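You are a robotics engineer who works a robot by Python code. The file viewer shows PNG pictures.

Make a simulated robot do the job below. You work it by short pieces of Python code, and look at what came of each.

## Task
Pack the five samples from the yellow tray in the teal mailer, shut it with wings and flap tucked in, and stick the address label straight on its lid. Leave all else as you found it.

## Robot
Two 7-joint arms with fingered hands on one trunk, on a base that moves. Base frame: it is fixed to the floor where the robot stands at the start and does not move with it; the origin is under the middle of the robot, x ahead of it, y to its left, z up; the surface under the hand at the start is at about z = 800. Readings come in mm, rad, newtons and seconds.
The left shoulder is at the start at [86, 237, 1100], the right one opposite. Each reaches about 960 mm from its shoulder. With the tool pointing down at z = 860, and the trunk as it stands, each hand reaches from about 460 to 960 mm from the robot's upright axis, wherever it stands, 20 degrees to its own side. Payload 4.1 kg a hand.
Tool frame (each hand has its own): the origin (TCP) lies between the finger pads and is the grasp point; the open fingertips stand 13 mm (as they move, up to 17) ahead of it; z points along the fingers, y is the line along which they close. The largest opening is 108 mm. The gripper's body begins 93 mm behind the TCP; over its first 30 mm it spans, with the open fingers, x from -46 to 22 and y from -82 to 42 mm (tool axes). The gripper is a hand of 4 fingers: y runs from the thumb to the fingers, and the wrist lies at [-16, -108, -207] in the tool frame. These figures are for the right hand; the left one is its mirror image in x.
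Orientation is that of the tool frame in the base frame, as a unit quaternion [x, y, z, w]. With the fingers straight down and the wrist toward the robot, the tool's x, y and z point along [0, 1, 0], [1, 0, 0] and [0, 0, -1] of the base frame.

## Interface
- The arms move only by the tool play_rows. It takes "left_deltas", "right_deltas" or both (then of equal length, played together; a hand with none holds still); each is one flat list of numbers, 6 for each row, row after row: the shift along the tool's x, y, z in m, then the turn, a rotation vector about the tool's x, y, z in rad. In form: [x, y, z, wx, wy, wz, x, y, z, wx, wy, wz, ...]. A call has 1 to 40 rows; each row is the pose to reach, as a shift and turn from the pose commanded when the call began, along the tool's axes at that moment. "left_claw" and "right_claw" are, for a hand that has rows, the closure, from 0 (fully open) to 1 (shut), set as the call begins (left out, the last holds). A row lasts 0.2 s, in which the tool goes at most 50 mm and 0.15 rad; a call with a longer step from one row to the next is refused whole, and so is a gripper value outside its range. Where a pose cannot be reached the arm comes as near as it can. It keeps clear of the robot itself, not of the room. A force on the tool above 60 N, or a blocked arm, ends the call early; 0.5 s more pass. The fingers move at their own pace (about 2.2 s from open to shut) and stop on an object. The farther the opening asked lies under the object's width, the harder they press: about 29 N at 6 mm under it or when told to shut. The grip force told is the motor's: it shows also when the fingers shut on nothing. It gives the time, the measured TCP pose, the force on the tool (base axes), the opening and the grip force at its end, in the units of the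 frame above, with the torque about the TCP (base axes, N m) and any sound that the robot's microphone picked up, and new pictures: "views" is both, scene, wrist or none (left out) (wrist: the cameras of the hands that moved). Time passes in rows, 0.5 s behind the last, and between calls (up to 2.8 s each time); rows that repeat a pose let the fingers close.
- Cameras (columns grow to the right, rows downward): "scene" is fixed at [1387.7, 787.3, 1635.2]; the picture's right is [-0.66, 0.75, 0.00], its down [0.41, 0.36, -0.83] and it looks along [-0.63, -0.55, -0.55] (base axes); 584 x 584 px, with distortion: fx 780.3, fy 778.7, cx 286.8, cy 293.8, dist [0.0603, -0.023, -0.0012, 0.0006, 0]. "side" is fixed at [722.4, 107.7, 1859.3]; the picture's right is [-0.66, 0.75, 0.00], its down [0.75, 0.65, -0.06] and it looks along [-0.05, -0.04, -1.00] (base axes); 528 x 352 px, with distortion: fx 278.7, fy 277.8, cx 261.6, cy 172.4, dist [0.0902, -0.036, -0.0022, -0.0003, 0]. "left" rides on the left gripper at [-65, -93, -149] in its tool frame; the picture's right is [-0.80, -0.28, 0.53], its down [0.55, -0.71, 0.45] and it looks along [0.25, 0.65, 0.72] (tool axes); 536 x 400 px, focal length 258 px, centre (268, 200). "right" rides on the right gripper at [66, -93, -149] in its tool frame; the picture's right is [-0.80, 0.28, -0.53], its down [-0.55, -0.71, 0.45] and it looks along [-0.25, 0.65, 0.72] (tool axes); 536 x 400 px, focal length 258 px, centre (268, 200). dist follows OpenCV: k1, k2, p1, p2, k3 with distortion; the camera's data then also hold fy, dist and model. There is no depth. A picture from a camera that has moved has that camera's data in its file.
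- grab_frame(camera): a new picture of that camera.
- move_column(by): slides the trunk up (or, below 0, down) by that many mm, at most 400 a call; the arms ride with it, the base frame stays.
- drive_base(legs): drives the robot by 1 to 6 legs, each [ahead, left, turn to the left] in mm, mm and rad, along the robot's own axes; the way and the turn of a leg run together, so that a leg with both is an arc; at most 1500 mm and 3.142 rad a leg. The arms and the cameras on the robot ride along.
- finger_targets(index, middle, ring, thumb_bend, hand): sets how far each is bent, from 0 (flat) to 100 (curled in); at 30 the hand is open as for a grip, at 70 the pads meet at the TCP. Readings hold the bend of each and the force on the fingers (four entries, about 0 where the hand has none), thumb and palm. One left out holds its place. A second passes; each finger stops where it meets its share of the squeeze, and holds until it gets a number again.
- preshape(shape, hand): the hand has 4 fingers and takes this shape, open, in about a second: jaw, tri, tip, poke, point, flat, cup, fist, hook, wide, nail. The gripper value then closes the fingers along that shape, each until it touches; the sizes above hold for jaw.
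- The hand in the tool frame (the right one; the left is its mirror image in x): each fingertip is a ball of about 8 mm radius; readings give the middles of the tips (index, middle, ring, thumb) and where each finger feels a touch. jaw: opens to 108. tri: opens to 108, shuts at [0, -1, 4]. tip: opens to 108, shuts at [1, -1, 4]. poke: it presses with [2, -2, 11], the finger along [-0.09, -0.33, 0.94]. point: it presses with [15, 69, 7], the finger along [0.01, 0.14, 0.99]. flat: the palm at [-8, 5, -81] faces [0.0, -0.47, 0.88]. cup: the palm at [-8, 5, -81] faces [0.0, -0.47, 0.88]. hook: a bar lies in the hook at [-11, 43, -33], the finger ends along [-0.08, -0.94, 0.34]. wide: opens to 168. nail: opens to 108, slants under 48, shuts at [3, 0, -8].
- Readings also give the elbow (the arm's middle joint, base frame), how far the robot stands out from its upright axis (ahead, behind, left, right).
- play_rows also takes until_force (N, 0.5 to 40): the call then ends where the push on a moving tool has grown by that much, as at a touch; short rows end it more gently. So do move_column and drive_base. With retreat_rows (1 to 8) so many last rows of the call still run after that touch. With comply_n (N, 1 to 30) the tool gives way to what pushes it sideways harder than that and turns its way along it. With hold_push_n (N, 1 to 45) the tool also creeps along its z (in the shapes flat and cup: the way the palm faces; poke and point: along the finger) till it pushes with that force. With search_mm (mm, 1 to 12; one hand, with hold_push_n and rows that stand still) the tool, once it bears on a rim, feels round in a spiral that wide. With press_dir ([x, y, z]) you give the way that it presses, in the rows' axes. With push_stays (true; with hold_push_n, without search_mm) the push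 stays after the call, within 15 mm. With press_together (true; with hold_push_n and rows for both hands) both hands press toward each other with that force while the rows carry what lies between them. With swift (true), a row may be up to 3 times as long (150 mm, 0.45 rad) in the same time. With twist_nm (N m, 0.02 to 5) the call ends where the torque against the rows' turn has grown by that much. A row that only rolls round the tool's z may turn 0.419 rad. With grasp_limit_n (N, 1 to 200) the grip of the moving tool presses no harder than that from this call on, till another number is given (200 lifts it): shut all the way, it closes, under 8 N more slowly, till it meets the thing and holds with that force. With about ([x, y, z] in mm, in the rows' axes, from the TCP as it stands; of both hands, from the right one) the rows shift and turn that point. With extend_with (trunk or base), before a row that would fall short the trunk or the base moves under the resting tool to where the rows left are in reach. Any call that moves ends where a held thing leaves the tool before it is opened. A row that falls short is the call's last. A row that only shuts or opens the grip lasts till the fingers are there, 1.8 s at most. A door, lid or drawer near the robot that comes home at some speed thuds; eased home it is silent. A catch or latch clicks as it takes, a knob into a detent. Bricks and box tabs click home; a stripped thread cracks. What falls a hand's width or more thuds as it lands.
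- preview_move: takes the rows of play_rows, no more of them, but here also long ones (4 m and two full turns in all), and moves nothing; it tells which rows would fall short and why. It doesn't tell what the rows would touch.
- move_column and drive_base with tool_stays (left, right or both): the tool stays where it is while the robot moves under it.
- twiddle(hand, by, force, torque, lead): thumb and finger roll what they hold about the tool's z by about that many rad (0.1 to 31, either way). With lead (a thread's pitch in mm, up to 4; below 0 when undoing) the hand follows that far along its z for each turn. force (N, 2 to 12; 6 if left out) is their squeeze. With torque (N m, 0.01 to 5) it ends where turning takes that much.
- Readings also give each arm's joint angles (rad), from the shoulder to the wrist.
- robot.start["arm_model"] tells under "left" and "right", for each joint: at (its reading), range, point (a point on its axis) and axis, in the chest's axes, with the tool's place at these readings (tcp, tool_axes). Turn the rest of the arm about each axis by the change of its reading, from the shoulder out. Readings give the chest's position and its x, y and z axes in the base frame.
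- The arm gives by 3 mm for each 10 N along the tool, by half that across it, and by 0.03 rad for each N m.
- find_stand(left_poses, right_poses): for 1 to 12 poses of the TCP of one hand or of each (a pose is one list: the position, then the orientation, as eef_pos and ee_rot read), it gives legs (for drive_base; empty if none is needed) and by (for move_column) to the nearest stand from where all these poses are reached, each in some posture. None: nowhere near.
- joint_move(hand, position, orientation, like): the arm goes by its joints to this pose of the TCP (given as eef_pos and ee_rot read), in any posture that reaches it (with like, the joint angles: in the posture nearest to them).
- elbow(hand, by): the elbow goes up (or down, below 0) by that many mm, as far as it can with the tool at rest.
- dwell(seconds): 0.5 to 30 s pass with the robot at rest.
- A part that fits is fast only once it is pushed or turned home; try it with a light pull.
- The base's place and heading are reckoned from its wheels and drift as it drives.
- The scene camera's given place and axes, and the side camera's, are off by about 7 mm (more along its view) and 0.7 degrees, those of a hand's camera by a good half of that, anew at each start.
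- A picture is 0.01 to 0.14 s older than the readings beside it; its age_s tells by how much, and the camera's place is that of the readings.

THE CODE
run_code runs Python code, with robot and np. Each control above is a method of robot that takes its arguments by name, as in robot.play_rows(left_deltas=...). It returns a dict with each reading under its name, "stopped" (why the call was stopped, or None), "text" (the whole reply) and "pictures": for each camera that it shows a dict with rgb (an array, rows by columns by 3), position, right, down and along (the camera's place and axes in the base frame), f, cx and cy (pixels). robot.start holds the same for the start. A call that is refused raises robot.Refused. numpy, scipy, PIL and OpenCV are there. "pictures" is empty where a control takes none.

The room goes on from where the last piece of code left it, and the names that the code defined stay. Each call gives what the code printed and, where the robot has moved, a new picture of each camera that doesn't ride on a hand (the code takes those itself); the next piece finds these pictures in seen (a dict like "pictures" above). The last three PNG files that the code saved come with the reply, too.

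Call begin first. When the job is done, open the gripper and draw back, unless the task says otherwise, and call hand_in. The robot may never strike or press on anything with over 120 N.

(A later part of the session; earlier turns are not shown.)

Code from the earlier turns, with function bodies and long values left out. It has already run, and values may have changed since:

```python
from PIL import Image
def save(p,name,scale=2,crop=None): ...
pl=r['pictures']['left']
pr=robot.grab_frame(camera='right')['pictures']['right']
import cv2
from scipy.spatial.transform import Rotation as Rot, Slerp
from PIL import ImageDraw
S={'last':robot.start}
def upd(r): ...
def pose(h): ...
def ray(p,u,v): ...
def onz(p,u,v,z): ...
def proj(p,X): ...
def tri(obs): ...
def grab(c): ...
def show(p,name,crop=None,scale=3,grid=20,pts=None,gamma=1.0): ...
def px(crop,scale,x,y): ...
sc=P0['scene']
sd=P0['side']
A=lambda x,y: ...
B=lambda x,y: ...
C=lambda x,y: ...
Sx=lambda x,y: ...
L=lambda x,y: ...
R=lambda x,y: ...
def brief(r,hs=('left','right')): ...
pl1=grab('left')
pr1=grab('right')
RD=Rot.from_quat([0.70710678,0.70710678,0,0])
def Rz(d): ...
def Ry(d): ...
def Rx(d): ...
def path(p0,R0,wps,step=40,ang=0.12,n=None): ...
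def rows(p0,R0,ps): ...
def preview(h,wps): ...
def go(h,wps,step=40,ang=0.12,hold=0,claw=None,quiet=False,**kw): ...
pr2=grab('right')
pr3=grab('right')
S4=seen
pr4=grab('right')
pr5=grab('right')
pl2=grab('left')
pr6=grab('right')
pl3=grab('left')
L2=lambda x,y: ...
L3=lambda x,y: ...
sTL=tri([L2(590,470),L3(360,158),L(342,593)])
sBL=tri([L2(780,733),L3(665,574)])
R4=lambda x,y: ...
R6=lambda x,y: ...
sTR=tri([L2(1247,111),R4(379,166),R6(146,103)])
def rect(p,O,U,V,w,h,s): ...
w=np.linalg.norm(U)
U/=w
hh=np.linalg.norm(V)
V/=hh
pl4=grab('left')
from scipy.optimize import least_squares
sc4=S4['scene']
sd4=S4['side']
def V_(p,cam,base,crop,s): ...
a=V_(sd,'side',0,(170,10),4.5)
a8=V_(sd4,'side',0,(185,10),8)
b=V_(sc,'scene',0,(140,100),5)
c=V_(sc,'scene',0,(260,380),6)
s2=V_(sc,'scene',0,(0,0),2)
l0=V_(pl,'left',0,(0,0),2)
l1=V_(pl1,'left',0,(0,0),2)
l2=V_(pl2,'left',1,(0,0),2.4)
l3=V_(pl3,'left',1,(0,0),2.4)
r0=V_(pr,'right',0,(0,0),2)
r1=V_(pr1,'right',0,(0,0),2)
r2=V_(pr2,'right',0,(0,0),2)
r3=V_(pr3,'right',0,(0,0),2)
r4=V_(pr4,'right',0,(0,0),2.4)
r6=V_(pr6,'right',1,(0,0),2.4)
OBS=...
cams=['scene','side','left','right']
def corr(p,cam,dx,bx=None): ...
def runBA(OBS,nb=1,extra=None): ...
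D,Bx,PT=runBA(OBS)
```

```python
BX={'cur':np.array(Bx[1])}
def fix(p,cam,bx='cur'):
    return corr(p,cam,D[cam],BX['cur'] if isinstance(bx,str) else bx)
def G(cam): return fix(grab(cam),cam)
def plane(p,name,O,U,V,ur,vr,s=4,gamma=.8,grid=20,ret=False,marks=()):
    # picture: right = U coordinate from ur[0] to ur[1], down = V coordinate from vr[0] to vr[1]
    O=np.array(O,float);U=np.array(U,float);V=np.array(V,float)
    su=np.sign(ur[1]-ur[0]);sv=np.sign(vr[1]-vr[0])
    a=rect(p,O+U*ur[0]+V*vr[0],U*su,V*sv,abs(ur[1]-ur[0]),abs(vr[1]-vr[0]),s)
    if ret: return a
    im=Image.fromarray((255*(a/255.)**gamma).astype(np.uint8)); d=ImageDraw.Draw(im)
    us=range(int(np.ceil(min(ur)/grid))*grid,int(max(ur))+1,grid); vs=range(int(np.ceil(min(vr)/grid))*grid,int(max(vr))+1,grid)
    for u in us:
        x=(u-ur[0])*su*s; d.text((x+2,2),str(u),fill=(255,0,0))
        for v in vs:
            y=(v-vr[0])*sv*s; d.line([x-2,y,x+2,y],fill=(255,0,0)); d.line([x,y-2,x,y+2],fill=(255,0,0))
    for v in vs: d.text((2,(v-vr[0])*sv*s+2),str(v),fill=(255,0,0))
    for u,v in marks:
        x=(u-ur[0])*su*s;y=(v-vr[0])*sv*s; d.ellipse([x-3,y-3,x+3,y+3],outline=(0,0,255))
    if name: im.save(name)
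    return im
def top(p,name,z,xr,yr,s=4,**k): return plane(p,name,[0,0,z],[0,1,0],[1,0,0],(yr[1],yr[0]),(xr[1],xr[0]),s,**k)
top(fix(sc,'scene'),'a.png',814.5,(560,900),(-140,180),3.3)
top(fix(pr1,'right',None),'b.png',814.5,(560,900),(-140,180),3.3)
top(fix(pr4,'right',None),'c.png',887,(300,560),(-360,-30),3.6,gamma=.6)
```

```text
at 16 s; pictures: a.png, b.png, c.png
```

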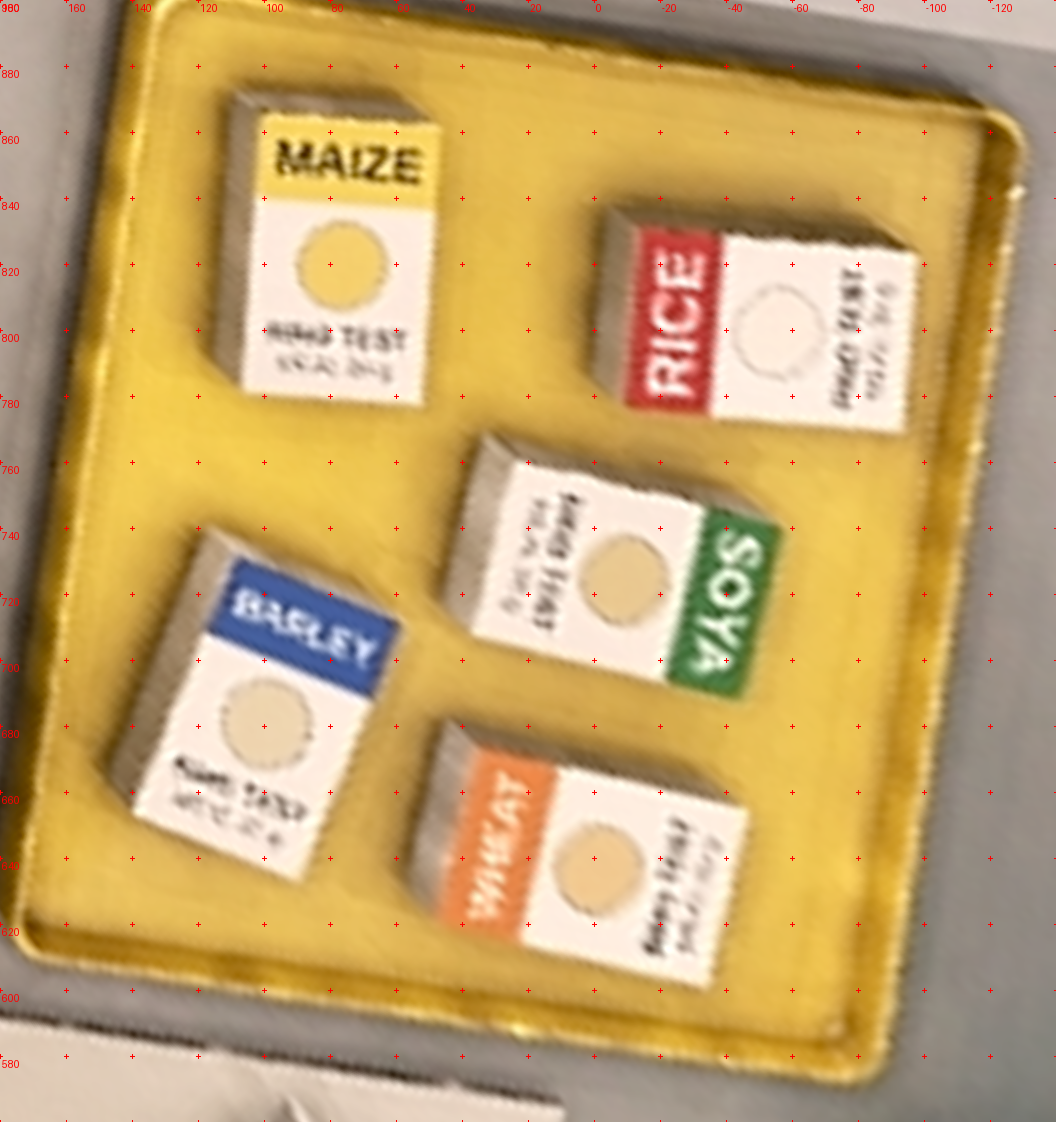

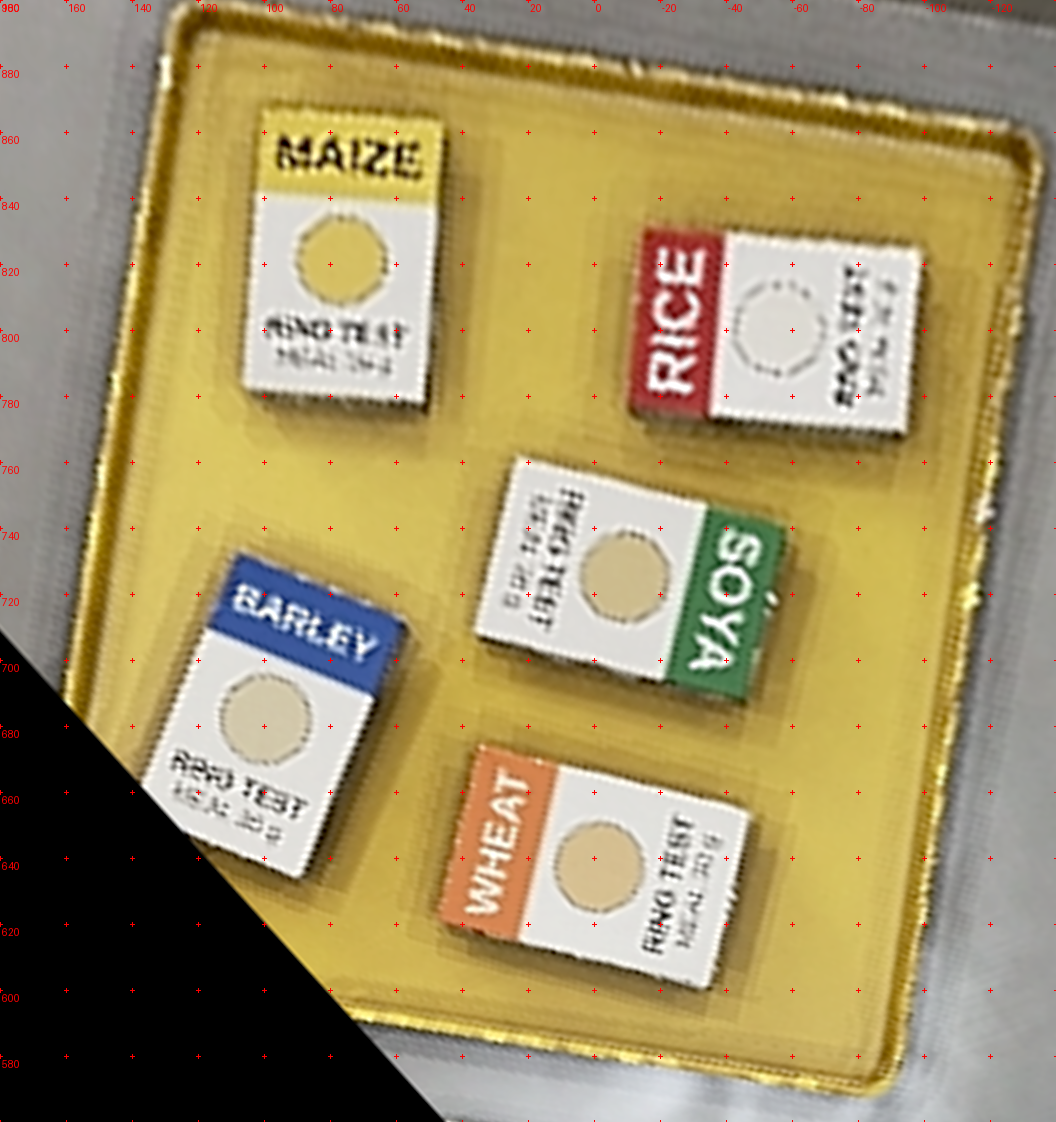

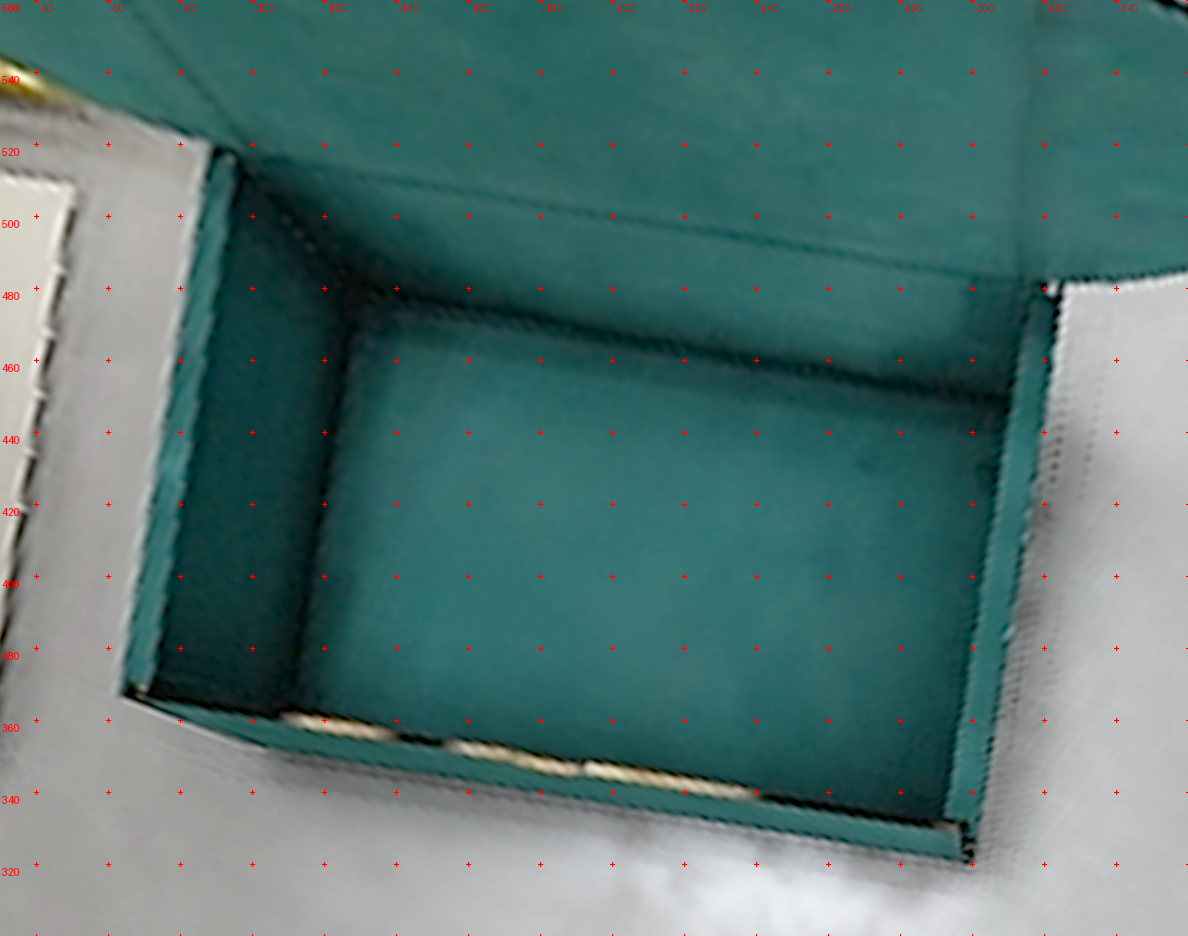

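```python
AM=robot.start['arm_model']
def chest():
    r=S['last']; M=np.array(r['chest axes']).T; u_,_,vt=np.linalg.svd(M)
    return np.array(r['chest position'],float),u_@vt
def rotm(a,t):
    K=np.array([[0,-a[2],a[1]],[a[2],0,-a[0]],[-a[1],a[0],0]]); return np.eye(3)+np.sin(t)*K+(1-np.cos(t))*K@K
AMn={}
for h in AM:
    m=AM[h]; T=np.array(m['tool_axes']).T; u_,_,vt=np.linalg.svd(T)
    AMn[h]=dict(at=np.array(m['at']),pt=np.array(m['point']),ax=np.array([np.array(a)/np.linalg.norm(a) for a in m['axis']]),tcp=np.array(m['tcp']),T=u_@vt,lim=np.array(m['range']))
def fk(h,q,ch=None):
    m=AMn[h]; t,Rm=ch if ch is not None else chest()
    pts=[];axs=[]
    for i in range(7):
        pts.append(Rm@m['pt'][i]+t); axs.append(Rm@m['ax'][i])
        Q=rotm(m['ax'][i],q[i]-m['at'][i]); t=t+Rm@(m['pt'][i]-Q@m['pt'][i]); Rm=Rm@Q
    return np.array(pts),np.array(axs),Rm@m['tcp']+t,Rm@m['T']
def ik(h,p,Rt,q0,ch=None,it=60):
    q=np.array(q0,float);lim=AMn[h]['lim'];M=Rt.as_matrix(); ch=ch if ch is not None else chest()
    for _ in range(it):
        pts,axs,t,T=fk(h,q,ch)
        e=np.r_[(p-t)/300,Rot.from_matrix(M@T.T).as_rotvec()]
        if np.linalg.norm(e)<2e-3: return q,True
        J=np.r_[np.cross(axs,t-pts).T/300,axs.T]
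        dq=J.T@np.linalg.solve(J@J.T+.003*np.eye(6),e)
        dq*=min(1,.4/np.abs(dq).max())
        q=np.clip(q+dq,lim[:,0]+.06,lim[:,1]-.06)
    return q,False
for h in AM:
    pts,axs,t,T=fk(h,S['last'][h+'_joint angles']); print(h,t,S['last'][h+'_eef_pos'],S['last'][h+'_elbow']); print(pts)
# box frame
yaw=-9.6
eu=Rz(yaw).apply([1,0,0]);ev=Rz(yaw).apply([0,1,0]);ez=np.array([0,0,1.])
BO=np.array([499.5,-207,0.])  # hinge middle
def bw(u,v,z): return BO+eu*u+ev*v+ez*z
def wb(X): X=np.array(X)-BO; return np.array([X@eu,X@ev,X@ez]).T
for n in ['FLtop','FRtop','hingeL','hingeR','lidL','lidR','wingL','wingR','BLbot','signTR','signTL','signbase']: print(n,wb(PT[n]))
plane(fix(pr6,'right'),'a.png',bw(0,0,0),ev,ez,(220,-220),(1140,790),2.8,gamma=.6)
plane(fix(sc4,'scene'),'b.png',bw(2,0,0),ev,ez,(220,-220),(1140,790),2.8,gamma=.6)
```

```text
left [ 297.8  230.5 1022.7] [299.9, 231.5, 1018.5] [36.9, 498.4, 1048.4]
[[-149.1  164.  1271. ]
 [-139.3  236.9 1273.3]
 [ -94.6  318.9 1206.5]
 [  37.7  495.4 1051. ]
 [  91.5  407.3 1089.6]
 [ 188.7  247.  1229.2]
 [ 222.   247.  1185.4]]
right [ 297.5 -329.4 1233.3] [301.0, -328.4, 1232.1] [-31.1, -591.3, 1400.3]
[[-148.9 -167.3 1270.6]
 [-127.5 -235.6 1287.8]
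 [-107.5 -344.6 1318. ]
 [ -32.1 -590.9 1398.7]
 [  62.6 -543.1 1428.9]
 [ 188.8 -346.7 1440.1]
 [ 222.  -346.5 1396.2]]
FLtop [-153.8  118.6  887.6]
FRtop [-156.7 -119.5  879.9]
hingeL [ -2.1 114.4 890.9]
hingeR [  -0.2 -114.6  887.6]
lidL [  -0.2  105.8 1037.8]
lidR [   3.  -105.5 1033.9]
wingL [  -2.6  181.9 1006.1]
wingR [   1.8 -184.9 1002. ]
BLbot [  1.4 120.2 800.4]
signTR [ -23.2  209.1 1063.4]
signTL [ -28.   628.3 1065.4]
signbase [ 16.5 210.2 799.5]
at 16 s; pictures: a.png, b.png
```

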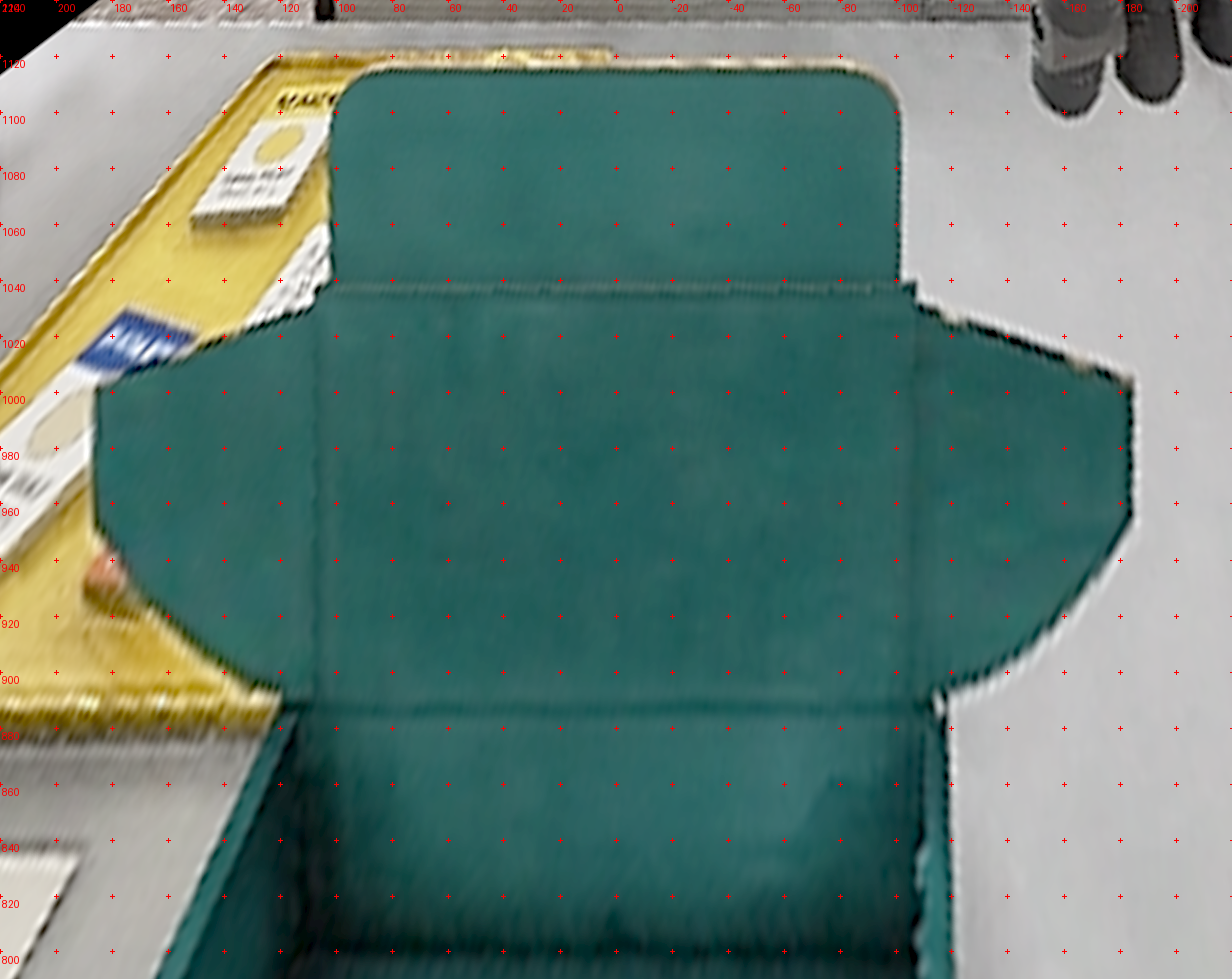

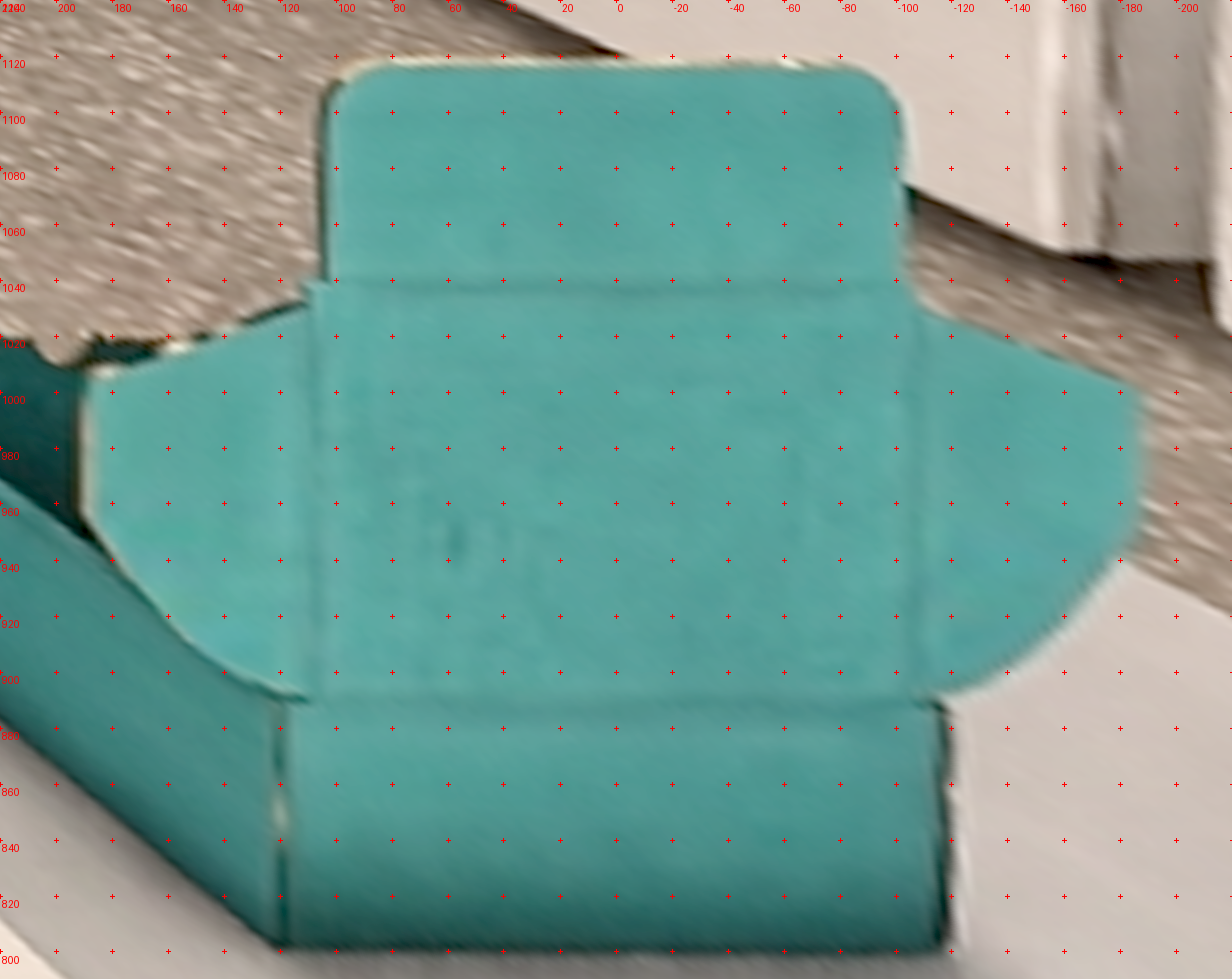

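```python
from scipy.spatial import cKDTree
def quad(a,b,c,d,s=8):
    a,b,c,d=[np.array(x,float) for x in(a,b,c,d)]
    n=int(max(np.linalg.norm(b-a),np.linalg.norm(c-d))/s)+2;m=int(max(np.linalg.norm(d-a),np.linalg.norm(c-b))/s)+2
    return np.array([(a*(1-i)+b*i)*(1-j)+(d*(1-i)+c*i)*j for i in np.linspace(0,1,n) for j in np.linspace(0,1,m)])
def bq(*p): return quad(*[bw(*x) for x in p])
signP=np.r_[bq((-23,209,1065),(-26,629,1065),(-175,629,803),(-172,209,803)),
  bq((-60,290,1000),(-60,290,1000),(-20,290,800),(-172,290,800)),bq((-60,548,1000),(-60,548,1000),(-20,548,800),(-172,548,800))]
lidP=np.r_[bq((0,106,888),(0,-106,888),(0,-103,1117),(0,103,1117)),bq((0,106,890),(0,185,940),(0,185,1003),(0,106,1032)),bq((0,-106,890),(0,-185,940),(0,-185,1003),(0,-106,1032))]
wallP=np.r_[bq((0,119,800),(0,-119,800),(0,-119,888),(0,119,888)),bq((-153,119,800),(-153,-119,800),(-153,-119,888),(-153,119,888)),
  bq((0,114,800),(-153,114,800),(-153,114,888),(0,114,888)),bq((0,-114,800),(-153,-114,800),(-153,-114,888),(0,-114,888))]
OB={'t':cKDTree(np.r_[signP,lidP,wallP])}
def spheres(h,q,ch=None):
    pts,axs,t,T=fk(h,q,ch); sx=1 if h=='right' else -1
    Sp=[];
    for a,b_,r_,n in((pts[2],pts[3],55,'upper'),(pts[3],pts[5],48,'fore'),(pts[5],pts[6],56,'wrist')):
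        for s in np.linspace(0,1,7): Sp.append((a+(b_-a)*s,r_,n))
    for x,r_,n in(((-16,-85,-163),48,'w2'),((-16,-55,-125),40,'w3'),((-14,-25,-100),38,'palm'),((66,-93,-149),24,'cam')):
        Sp.append((t+T@(np.array(x)*[sx,1,1]),r_,n))
    return Sp
def clear(h,q=None,ch=None,parts=None):
    q=S['last'][h+'_joint angles'] if q is None else q
    Sp=[s for s in spheres(h,q,ch) if parts is None or s[2] in parts]
    d=OB['t'].query(np.array([s[0] for s in Sp]))[0]-np.array([s[1] for s in Sp])
    i=d.argmin(); return round(float(d[i])),Sp[i][2]
def margin(h,q): l=AMn[h]['lim']; return float(min((q-l[:,0]).min(),(l[:,1]-q).min()))
rng=np.random.default_rng(0)
def sols(h,p,Rt,ch=None,n=25):
    l=AMn[h]['lim'];o=[]
    for _ in range(n):
        q,ok=ik(h,np.array(p,float),Rt,rng.uniform(l[:,0],l[:,1]),ch)
        if ok:o.append(q)
    return o
def CH(x,y,hd,z): return np.array([x,y,z])+Rz(hd).apply([4,0,0]),Rz(hd).as_matrix()
SAM=dict(maize=(822.3,77,-3.4,55),barley=(682.7,98.7,-22,55),rice=(800,-54.3,-4,84),soya=(724.7,-10.5,-14.2,84),wheat=(637.7,0.3,-13.2,84))
import time
np.set_printoptions(precision=2)
for base in [(0,0,0,1270),(0,-100,15,1270),(50,-150,20,1250)]:
    ch=CH(*base);print(base);t0=time.time()
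    for n,p,yw in [('wheat',(638,0,810),77),('maize',(822,77,810),87),('box',bw(-70,0,810),80),('high',(500,-150,1160),80)]:
        o=sols('right',p,Rz(yw)*RD,ch,30)
        o.sort(key=lambda q:-min(clear('right',q,ch,('upper','fore','wrist'))[0],60)/100-min(margin('right',q),.4))
        for q in o[:2]: print('  ',n,q,clear('right',q,ch,('upper','fore','wrist')),round(margin('right',q),2),fk('right',q,ch)[0][3].round())
    print(time.time()-t0)
```

```text
(0, 0, 0, 1270)
   wheat [ 1.41  0.51 -2.17  1.27  0.01  0.25  1.5 ] (-1, 'fore') 0.39 [ 463. -310. 1232.]
   wheat [ 1.4   0.52 -2.14  1.25 -0.09  0.27  1.57] (-2, 'fore') 0.43 [ 462. -313. 1227.]
   box [ 0.38  1.03 -0.83  1.81 -1.65  0.86  2.24] (-2, 'wrist') 0.7 [ 209. -546. 1082.]
   box [ 1.15  1.15 -2.03  1.88 -0.83  0.13  1.78] (-2, 'wrist') 0.53 [ 333. -530. 1244.]
   high [ 1.66  1.35 -1.62  1.95 -0.9   0.82  2.41] (150, 'wrist') 0.57 [ 307. -531. 1405.]
   high [ 0.93  0.96 -0.45  1.88 -1.43  1.5   2.73] (138, 'fore') 0.27 [ 352. -501. 1191.]
1.0505542755126953
(0, -100, 15, 1270)
   wheat [ 1.64  0.46 -2.32  1.32 -2.66 -0.15 -1.68] (37, 'fore') 0.2 [ 526. -236. 1310.]
   wheat [ 1.64  0.46 -2.31  1.33 -2.71 -0.14 -1.64] (37, 'fore') 0.15 [ 527. -238. 1309.]
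   box [ 0.06  0.93 -0.49  1.99 -1.96  0.97  2.53] (-1, 'wrist') 0.47 [ 254. -588. 1031.]
   box [-0.11  0.47 -0.04  2.   -2.15  1.44  2.24] (-2, 'wrist') 0.51 [ 161. -482.  927.]
   high [ 1.72  1.5  -1.66  2.11 -1.09  0.73  2.77] (150, 'wrist') 0.23 [ 392. -571. 1417.]
   high [-0.79  2.38  0.94  2.33  2.1  -0.48 -0.1 ] (150, 'wrist') 0.18 [ 338. -533. 1501.]
1.094001054763794
(50, -150, 20, 1250)
   wheat [ 1.39  0.74 -2.12  1.69  0.19 -0.2   1.45] (56, 'wrist') 0.45 [ 597. -367. 1235.]
   wheat [ 1.06  0.79 -1.57  1.8   0.78 -0.56  0.58] (56, 'wrist') 0.71 [ 570. -422. 1141.]
   box [ 0.88  1.23 -1.56  2.29 -2.56  0.57 -2.55] (-3, 'fore') 0.22 [ 507. -580. 1190.]
   box [ 0.02  0.95 -0.53  2.21 -2.17  0.98  2.86] (-2, 'wrist') 0.14 [ 334. -624. 1017.]
   high [-0.66  2.38  0.69  2.19 -0.76  0.47  2.7 ] (150, 'wrist') 0.19 [ 411. -557. 1490.]
   high [-0.5   2.45  0.46  2.24 -0.51  0.37  2.45] (150, 'wrist') 0.11 [ 394. -540. 1519.]
1.152489423751831
at 16 s; pictures: none, as the robot has not moved
```

```python
r=go('left',[((290,330,1200),RD)])
def drive_to(x,y,hd,**k):
    x0,y0,h0=S['last']['robot x, y, heading']
    dh=np.radians(hd)-h0
    d=Rz(-np.degrees(h0)).apply([x-x0,y-y0,0])
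    legs=[[float(d[0]),float(d[1]),0.]]
    if abs(dh)>.005: legs.append([0,0,float(dh)])
    r=upd(robot.drive_base(legs=legs,**k)); brief(r); print(r['robot x, y, heading']); return r
r=drive_to(30,-140,18)
r=upd(robot.preshape(shape='tri',hand='right')); print(r['right_fingertips'],r['right_bend'],r['chest position'])
for n,p,yw in [('look',(680,-120,1200),77),('wheat',(638,0,810),77),('maize',(822,77,810),87),('barley',(683,99,810),68),('rice',(800,-54,810),86),('box',bw(-75,0,810),80),('high',bw(-75,0,1170),80)]:
    o=sols('right',p,Rz(yw)*RD,None,40)
    o.sort(key=lambda q:-min(clear('right',q,None,('upper','fore'))[0],70)/100-min(margin('right',q),.6))
    for q in o[:3]: print('  ',n,q,clear('right',q,None,('upper','fore')),round(margin('right',q),2),fk('right',q)[0][3].round())
```

```text
stopped: None t 16.9
left [295.7, 267.3, 1081.0] [0.707, 0.707, 0.0, 0.0] F [0.5, 0.0, 0.5] T [-0.01, 0.01, 0.02] open 108.0 grip 0.1 ff [0.0, 0.0, 0.1, 0.1, 0.1, 0.0]
  >> left hand out of reach, approached as far as the arm can: row 3 (row 3: joint 4, 6 at its end (1 is at the shoulder); short by 35.0 mm and 0.0 rad)
   err [   5.7  -62.7 -119. ] [0. 0. 0.]
stopped: None t 20.1
left [435.6, 267.6, 1080.7] [0.586, 0.81, -0.001, -0.001] F [0.0, -0.1, 0.5] T [0.02, 0.01, 0.02] open 108.0 grip 0.0 ff [0.1, 0.1, 0.0, 0.0, 0.0, 0.1]
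right [623.3, -294.1, 1231.1] [0.585, 0.811, 0.0, -0.002] F [-0.1, -0.9, -0.4] T [0.01, -0.01, 0.03] open 107.7 grip 0.1 ff [0.1, 0.1, 0.1, 0.0, 0.0, 0.1]
[30.1, -142.3, 0.322]
[[9.6, 60.9, 3.8], [-9.4, 61.8, 4.0], [-27.2, -7.6, -57.6], [-7.0, -61.3, 1.4]] [30.0, 30.0, 94.0, 31.0] [31.6, -144.2, 1271.2]
   look [ 1.15  1.06 -0.64  1.95  1.61 -1.35  0.07] (169, 'upper') 0.57 [ 531. -510. 1265.]
   look [ 1.91  1.24 -1.93  1.61 -0.74  0.75  2.49] (267, 'upper') 0.51 [ 493. -507. 1455.]
   look [ 2.2   1.17 -2.11  1.9   2.35 -0.57 -0.33] (290, 'fore') 0.46 [ 465. -475. 1525.]
   wheat [ 1.28  0.71 -1.94  1.64  0.64 -0.26  0.9 ] (53, 'fore') 0.62 [ 562. -380. 1215.]
   wheat [ 1.25  0.72 -1.88  1.65  0.71 -0.3   0.8 ] (52, 'fore') 0.68 [ 560. -386. 1206.]
   wheat [ 1.17  0.73 -1.74  1.67  0.82 -0.4   0.61] (46, 'fore') 0.82 [ 552. -399. 1183.]
   barley [ 1.35  0.45 -1.95  1.33  0.86 -0.29  0.94] (42, 'fore') 0.62 [ 557. -276. 1204.]
   barley [ 1.36  0.44 -1.98  1.32  0.84 -0.27  0.98] (42, 'fore') 0.59 [ 557. -273. 1209.]
   barley [ 1.34  0.42 -1.92  0.96 -1.05  0.28  2.8 ] (37, 'fore') 0.2 [ 553. -266. 1199.]
   rice [ 1.26  0.55 -1.61  0.85  2.3  -0.68 -1.05] (39, 'upper') 0.56 [ 559. -320. 1192.]
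   rice [ 1.22  0.56 -1.52  0.87  2.19 -0.7  -1.  ] (31, 'upper') 0.68 [ 556. -327. 1182.]
   rice [ 1.15  0.56 -1.35  0.9   1.98 -0.76 -0.93] (17, 'upper') 0.86 [ 551. -338. 1162.]
   box [-0.21 -0.03  0.24  2.14 -2.47  1.75  1.95] (12, 'fore') 0.26 [ 119. -363.  890.]
   box [ 1.11  1.14 -2.22  2.21 -0.45 -0.47  1.54] (3, 'fore') 0.3 [ 504. -551. 1229.]
   box [ 1.01  1.17 -2.1   2.24 -0.32 -0.48  1.36] (4, 'fore') 0.28 [ 489. -569. 1213.]
   high [-0.32  2.35  0.29  2.4  -0.66  0.37  2.54] (219, 'fore') 0.11 [ 329. -587. 1529.]
   high [ 2.47 -0.34  2.32  2.4  -1.55 -1.83 -2.47] (219, 'fore') 0.06 [ 299.  -12. 1473.]
   high [ 0.75  0.74  0.05  2.38 -1.56  1.95 -2.9 ] (84, 'upper') 0.06 [ 499. -478. 1105.]
at 21 s; pictures: scene, side
```

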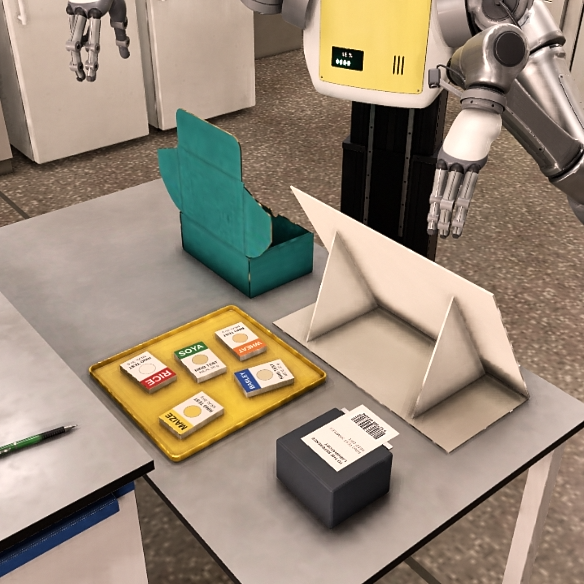

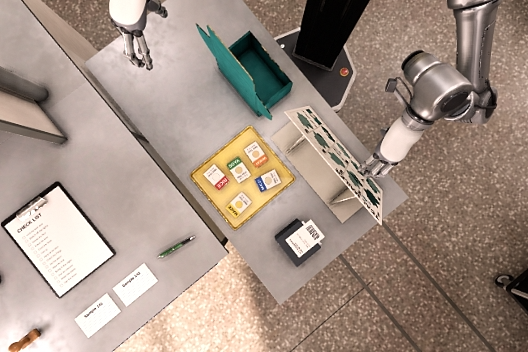

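```python
def W2O(p,Rr=None):
    b=BX['cur'];Q=Rot.from_rotvec([0,0,-b[2]]); p=Q.apply(np.array(p,float)-[b[0],b[1],0])
    return p if Rr is None else (p,Q*Rr)
def pose(h):
    r=S['last'];b=BX['cur'];Q=Rot.from_rotvec([0,0,b[2]])
    return Q.apply(r[h+'_eef_pos'])+[b[0],b[1],0], Q*Rot.from_quat(r[h+'_ee_rot'])
def chest():
    r=S['last']; M=np.array(r['chest axes']).T; u_,_,vt=np.linalg.svd(M);b=BX['cur'];Q=Rot.from_rotvec([0,0,b[2]])
    return Q.apply(r['chest position'])+[b[0],b[1],0],Q.as_matrix()@u_@vt
class Halt(Exception): pass
def go(h,wps,step=40,ang=0.12,hold=0,claw=None,quiet=False,check=True,**kw):
    p0,R0=pose(h)
    ps=path(p0,R0,wps,step,ang); ps+= [ps[-1]]*hold
    if check and len(ps)<=40:
        t=robot.preview_move(**{h+'_deltas':rows(p0,R0,ps)})['text']
        if 'every row is in reach' not in t: print(t); raise Halt('preview')
    while ps:
        ch,ps=ps[:40],ps[40:]
        a={h+'_deltas':rows(p0,R0,ch)}
        if claw is not None: a[h+'_claw']=claw
        r=upd(robot.play_rows(**a,**kw))
        p0,R0=ch[-1]
        if r['stopped'] or 'out of reach' in r['text']: break
    p,Rr=pose(h)
    if not quiet:
        print(h,'p',p.round(1),'err',(p-p0).round(1),np.degrees((Rr*R0.inv()).as_rotvec()).round(1),'F',r[h+'_wrist_force'],'open',r[h+'_opening'],'grip',r[h+'_grip_force'],'ff',r[h+'_finger forces'],'q',np.array(r[h+'_joint angles']),'clr',clear(h),'stop:',r['stopped'])
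    for l in r['text'].split('\n'):
        if any(w in l.lower() for w in ('sound','short','click','thud','heard','warn')): print('  >>',l)
    if 'out of reach' in r['text'] or (r['stopped'] and not('until_force' in kw)): raise Halt(str(r['stopped']))
    return r
def jm(h,p,Rr,like=None):
    po,Ro=W2O(p,Rr); k={} if like is None else dict(like=[float(x) for x in like])
    r=upd(robot.joint_move(hand=h,position=[float(x) for x in po],orientation=[float(x) for x in Ro.as_quat()],**k))
    print(h,'jm',pose(h)[0].round(1),'q',np.array(r[h+'_joint angles']),'elbow',r[h+'_elbow'],'clr',clear(h),r['stopped']); return r
try:
    go('left',[((400,380,1090),None),((330,560,1150),Rz(40)*RD)])
except Halt as e: print(e)
for base in [(100,-200,25,1270),(110,-160,18,1270),(110,-160,18,1330),(130,-230,30,1300)]:
    ch=CH(*base);print(base)
    for n,p,yw in [('wheat',(638,0,810),77),('maize',(822,77,810),87),('barley',(683,99,810),68),('rice',(800,-54,810),86),('high',bw(130,0,1160),80)]:
        o=sols('right',p,Rz(yw)*RD,ch,40)
        o.sort(key=lambda q:-min(clear('right',q,ch,('upper','fore'))[0],70)/100-min(margin('right',q),.6))
        for q in o[:2]: print('  ',n,q,clear('right',q,ch,('upper','fore')),round(margin('right',q),2),fk('right',q,ch)[0][3].round())
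```

```text
left p [ 328.4  563.3 1150.2] err [-1.6  3.3  0.2] [-0.2 -0.2 -0.2] F [-0.4, 0.2, -0.6] open 108.0 grip 0.0 ff [0.0, 0.1, 0.1, 0.0, 0.0, 0.0] q [ 0.11  1.22  0.37  2.11  1.   -1.68  0.71] clr (328, 'palm') stop: None
(100, -200, 25, 1270)
   wheat [ 1.51  0.62 -2.05  1.59 -2.39  0.26 -2.04] (64, 'fore') 0.48 [ 660. -308. 1283.]
   wheat [ 1.46  0.66 -2.27  1.69 -0.25 -0.29  2.05] (64, 'fore') 0.3 [ 663. -335. 1264.]
   maize [ 1.36  0.37 -1.81  0.81  2.38 -0.51 -0.82] (65, 'upper') 0.48 [ 630. -236. 1203.]
   maize [ 1.25  0.36 -2.    0.55 -0.22  0.61  1.78] (36, 'upper') 0.51 [ 623. -255. 1158.]
   barley [ 1.27  0.52 -1.86  1.52  0.55 -0.5   1.24] (60, 'upper') 0.71 [ 645. -304. 1186.]
   barley [ 1.48  0.44 -2.24  1.43  0.17 -0.27  1.92] (81, 'fore') 0.33 [ 644. -254. 1250.]
   rice [ 0.87  0.73 -1.09  1.42  1.36 -0.76 -0.37] (68, 'upper') 1.09 [ 618. -435. 1107.]
   rice [ 0.82  0.7  -1.    1.42  1.32 -0.83 -0.4 ] (63, 'upper') 1.1 [ 609. -434. 1091.]
   high [-0.76  2.21  0.65  2.05 -0.76  0.58  2.51] (241, 'fore') 0.36 [ 489. -627. 1465.]
   high [-0.65  2.25  0.49  2.07 -0.66  0.53  2.42] (241, 'fore') 0.32 [ 484. -619. 1481.]
(110, -160, 18, 1270)
   wheat [ 1.15  0.71 -1.81  1.84  0.45 -0.51  0.99] (64, 'fore') 0.68 [ 632. -412. 1174.]
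   wheat [ 0.95  0.7  -1.53  1.86  0.61 -0.68  0.66] (64, 'fore') 0.65 [ 605. -435. 1116.]
   maize [ 1.26  0.33 -1.53  0.87  1.95 -0.62 -0.68] (40, 'upper') 0.73 [ 621. -256. 1169.]
   maize [ 1.25  0.33 -1.5   0.87  1.92 -0.63 -0.67] (38, 'upper') 0.73 [ 620. -258. 1166.]
   barley [ 1.25  0.46 -1.81  1.54  0.59 -0.52  1.11] (48, 'upper') 0.75 [ 633. -310. 1173.]
   barley [ 1.42  0.4  -1.89  1.21 -1.81  0.32 -2.64] (81, 'fore') 0.36 [ 637. -264. 1227.]
   rice [ 1.22  0.68 -1.88  1.07 -0.48  0.45  1.8 ] (82, 'upper') 0.68 [ 639. -394. 1192.]
   rice [ 1.31  0.69 -1.79  1.39  1.95 -0.36 -0.54] (98, 'upper') 0.77 [ 647. -383. 1225.]
   high [ 1.66  1.62 -1.65  2.09 -1.04  0.76  2.67] (240, 'upper') 0.33 [ 495. -641. 1409.]
   high [-0.93  2.26  0.83  2.01 -0.72  0.62  2.4 ] (241, 'fore') 0.22 [ 465. -617. 1460.]
(110, -160, 18, 1330)
   wheat [ 1.12  0.63 -1.91  1.66  0.27 -0.39  1.17] (64, 'fore') 0.65 [ 626. -391. 1207.]
   wheat [ 0.83  0.63 -1.49  1.72  0.57 -0.63  0.57] (64, 'fore') 0.79 [ 580. -428. 1129.]
   maize [ 1.12  0.08 -1.09  0.41  1.71 -0.79 -1.  ] (29, 'upper') 0.38 [ 571. -194. 1172.]
   maize [ 1.15  0.07 -1.16  0.37  1.82 -0.78 -1.04] (33, 'upper') 0.33 [ 570. -186. 1178.]
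   barley [ 1.42  0.26 -2.14  1.05 -1.6   0.12 -2.69] (77, 'fore') 0.31 [ 620. -224. 1266.]
   barley [ 1.4   0.29 -2.28  1.24 -0.11 -0.18  2.14] (79, 'fore') 0.29 [ 625. -241. 1259.]
   rice [ 1.    0.57 -1.54  0.83 -0.83  0.59  1.84] (72, 'upper') 0.79 [ 610. -383. 1169.]
   rice [ 1.15  0.61 -1.67  1.22  1.91 -0.41 -0.65] (109, 'upper') 0.9 [ 633. -374. 1223.]
   high [ 1.03  1.52 -1.02  2.09 -1.29  0.86  2.79] (241, 'fore') 0.21 [ 513. -650. 1381.]
   high [ 2.14 -0.23  2.28  2.08 -1.35 -1.8  -2.42] (241, 'fore') 0.18 [ 484.  -57. 1473.]
(130, -230, 30, 1300)
   wheat [ 0.56  0.62 -1.1   1.85  0.5  -0.93  0.46] (64, 'fore') 0.66 [ 592. -447. 1037.]
   wheat [ 1.07  0.76 -1.83  1.81  0.23 -0.56  1.27] (64, 'fore') 0.7 [ 688. -398. 1185.]
   maize [ 1.22  0.49 -1.66  1.03  1.84 -0.42 -0.41] (89, 'upper') 0.89 [ 675. -278. 1199.]
   maize [ 1.24  0.45 -2.07  0.75 -0.11  0.42  1.75] (85, 'upper') 0.5 [ 670. -270. 1193.]
   barley [ 0.99  0.52 -1.53  1.52  0.5  -0.71  1.  ] (52, 'upper') 0.92 [ 657. -330. 1127.]
   barley [ 0.92  0.51 -1.43  1.53  0.51 -0.76  0.9 ] (41, 'upper') 0.91 [ 645. -337. 1106.]
   rice [ 1.05  0.82 -1.68  1.14 -0.82  0.37  2.09] (118, 'upper') 0.88 [ 689. -420. 1193.]
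   rice [ 1.    0.82 -1.57  1.12 -0.96  0.43  2.16] (114, 'upper') 0.84 [ 684. -425. 1180.]
   high [-0.65  2.18  0.49  2.18 -0.96  0.47  2.74] (241, 'fore') 0.26 [ 544. -635. 1494.]
   high [-0.38  2.35  0.05  2.28 -0.45  0.26  2.25] (241, 'fore') 0.21 [ 523. -600. 1550.]
at 23 s; pictures: scene, side
```

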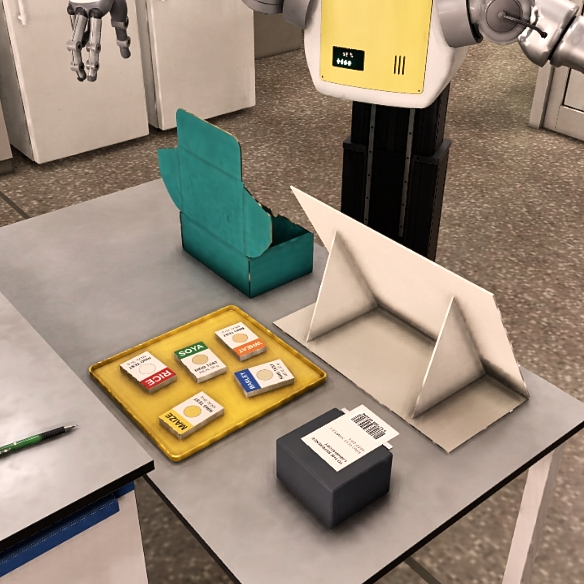

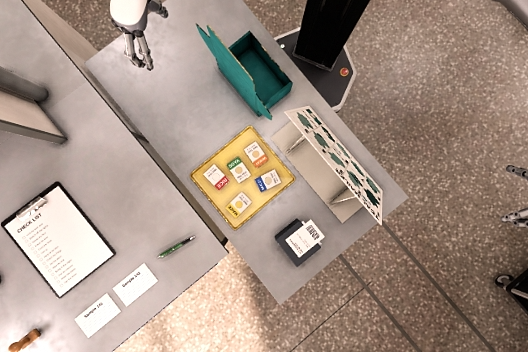

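```python
sdF=fix(seen['side'],'side')
for uv in [(87,64),(166,0),(245,0),(404,196),(279,304)]:
    X=onz(sdF,*uv,799); print(uv,X,wb(X))
print(wb([130,-230,0]))
print(wb(onz(fix(pr6,'right'),*px((0,0),2.4,368,912),0)), wb(onz(fix(pl3,'left'),*px((0,0),2.4,897,760),0)))
show(pr5,'a.png',scale=2,grid=50)
show(grab('right'),'b.png',scale=2,grid=50)
```

```text
(87, 64) [ 802.08 -698.24  799.  ] [ 380.27 -433.9   799.  ]
(166, 0) [ 421.1  -646.24  799.  ] [  -4.06 -446.16  799.  ]
(245, 0) [ 219.1  -423.65  799.  ] [-240.35 -260.38  799.  ]
(404, 196) [391.56 517.72 799.  ] [-227.28  696.57  799.  ]
(279, 304) [994.31 429.24 799.  ] [381.78 709.85 799.  ]
[-360.49  -84.3     0.  ]
[-197.13 -394.64    0.  ] [-206.44  664.85    0.  ]
at 23 s; pictures: a.png, b.png
```

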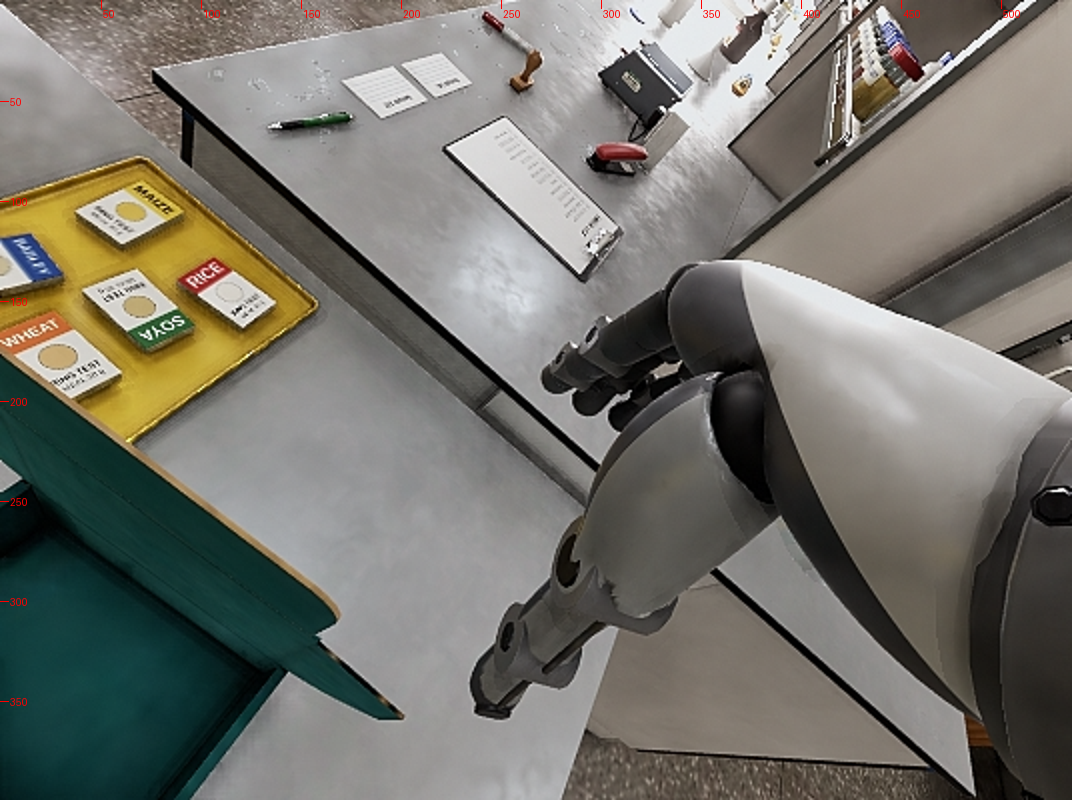

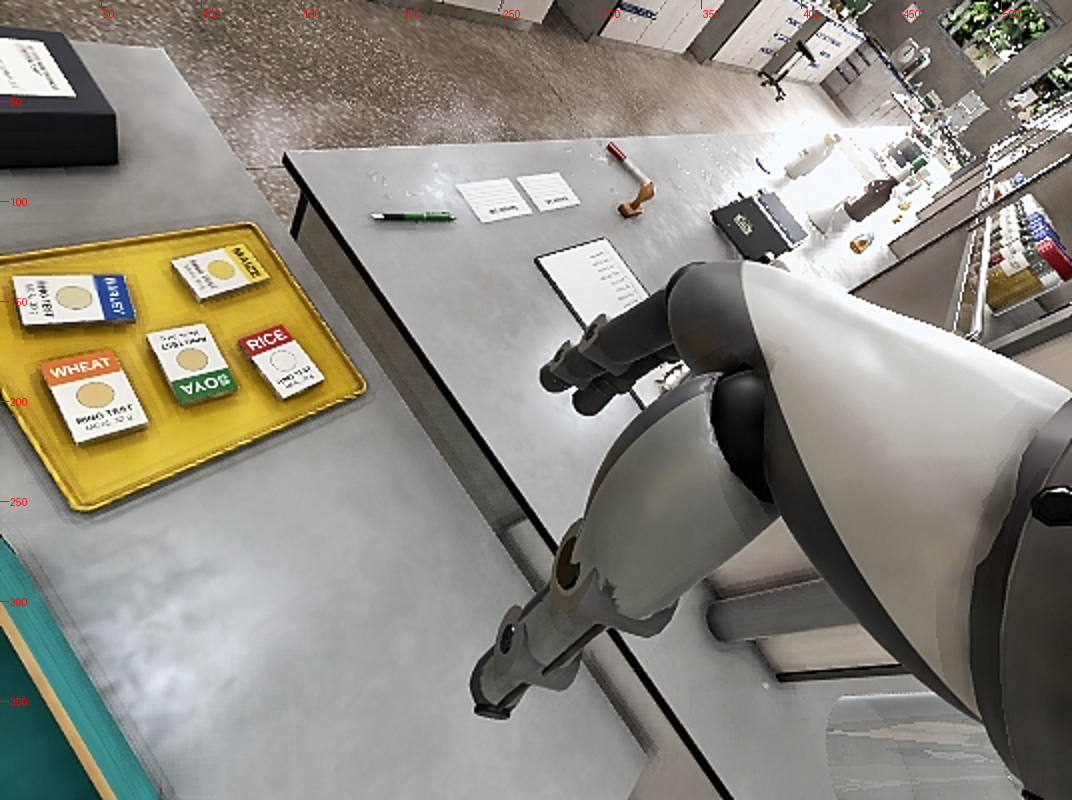

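```python
scF=fix(sc4,'scene')
def hl(p,u,v):
    o,d=ray(p,u,v); return o[:2],d[:2]/np.linalg.norm(d[:2])
show(sc4,'a.png',crop=(380,100,560,300),scale=5,gamma=.45)
for z in (150,200,250,300):
    print(z,[onz(fix(sd,'side'),*A(*xy)[1:],z).round() for xy in [(680,238),(822,362),(885,300),(553,232),(620,148),(805,535),(930,410)]])
```

```text
150 [array([-108., -142.,  150.]), array([-105.,  117.,  150.]), array([-224.,  126.,  150.]), array([  -0., -279.,  150.]), array([-147., -286.,  150.]), array([ 90., 256., 150.]), array([-149.,  271.,  150.])]
200 [array([ -84., -134.,  200.]), array([-80., 117., 200.]), array([-196.,  125.,  200.]), array([  21., -267.,  200.]), array([-122., -274.,  200.]), array([109., 252., 200.]), array([-123.,  266.,  200.])]
250 [array([ -59., -127.,  250.]), array([-56., 117., 250.]), array([-168.,  124.,  250.]), array([  42., -256.,  250.]), array([ -96., -263.,  250.]), array([127., 247., 250.]), array([-98., 261., 250.])]
300 [array([ -35., -120.,  300.]), array([-32., 116., 300.]), array([-140.,  124.,  300.]), array([  63., -245.,  300.]), array([ -71., -251.,  300.]), array([146., 243., 300.]), array([-72., 256., 300.])]
at 23 s; pictures: a.png
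```

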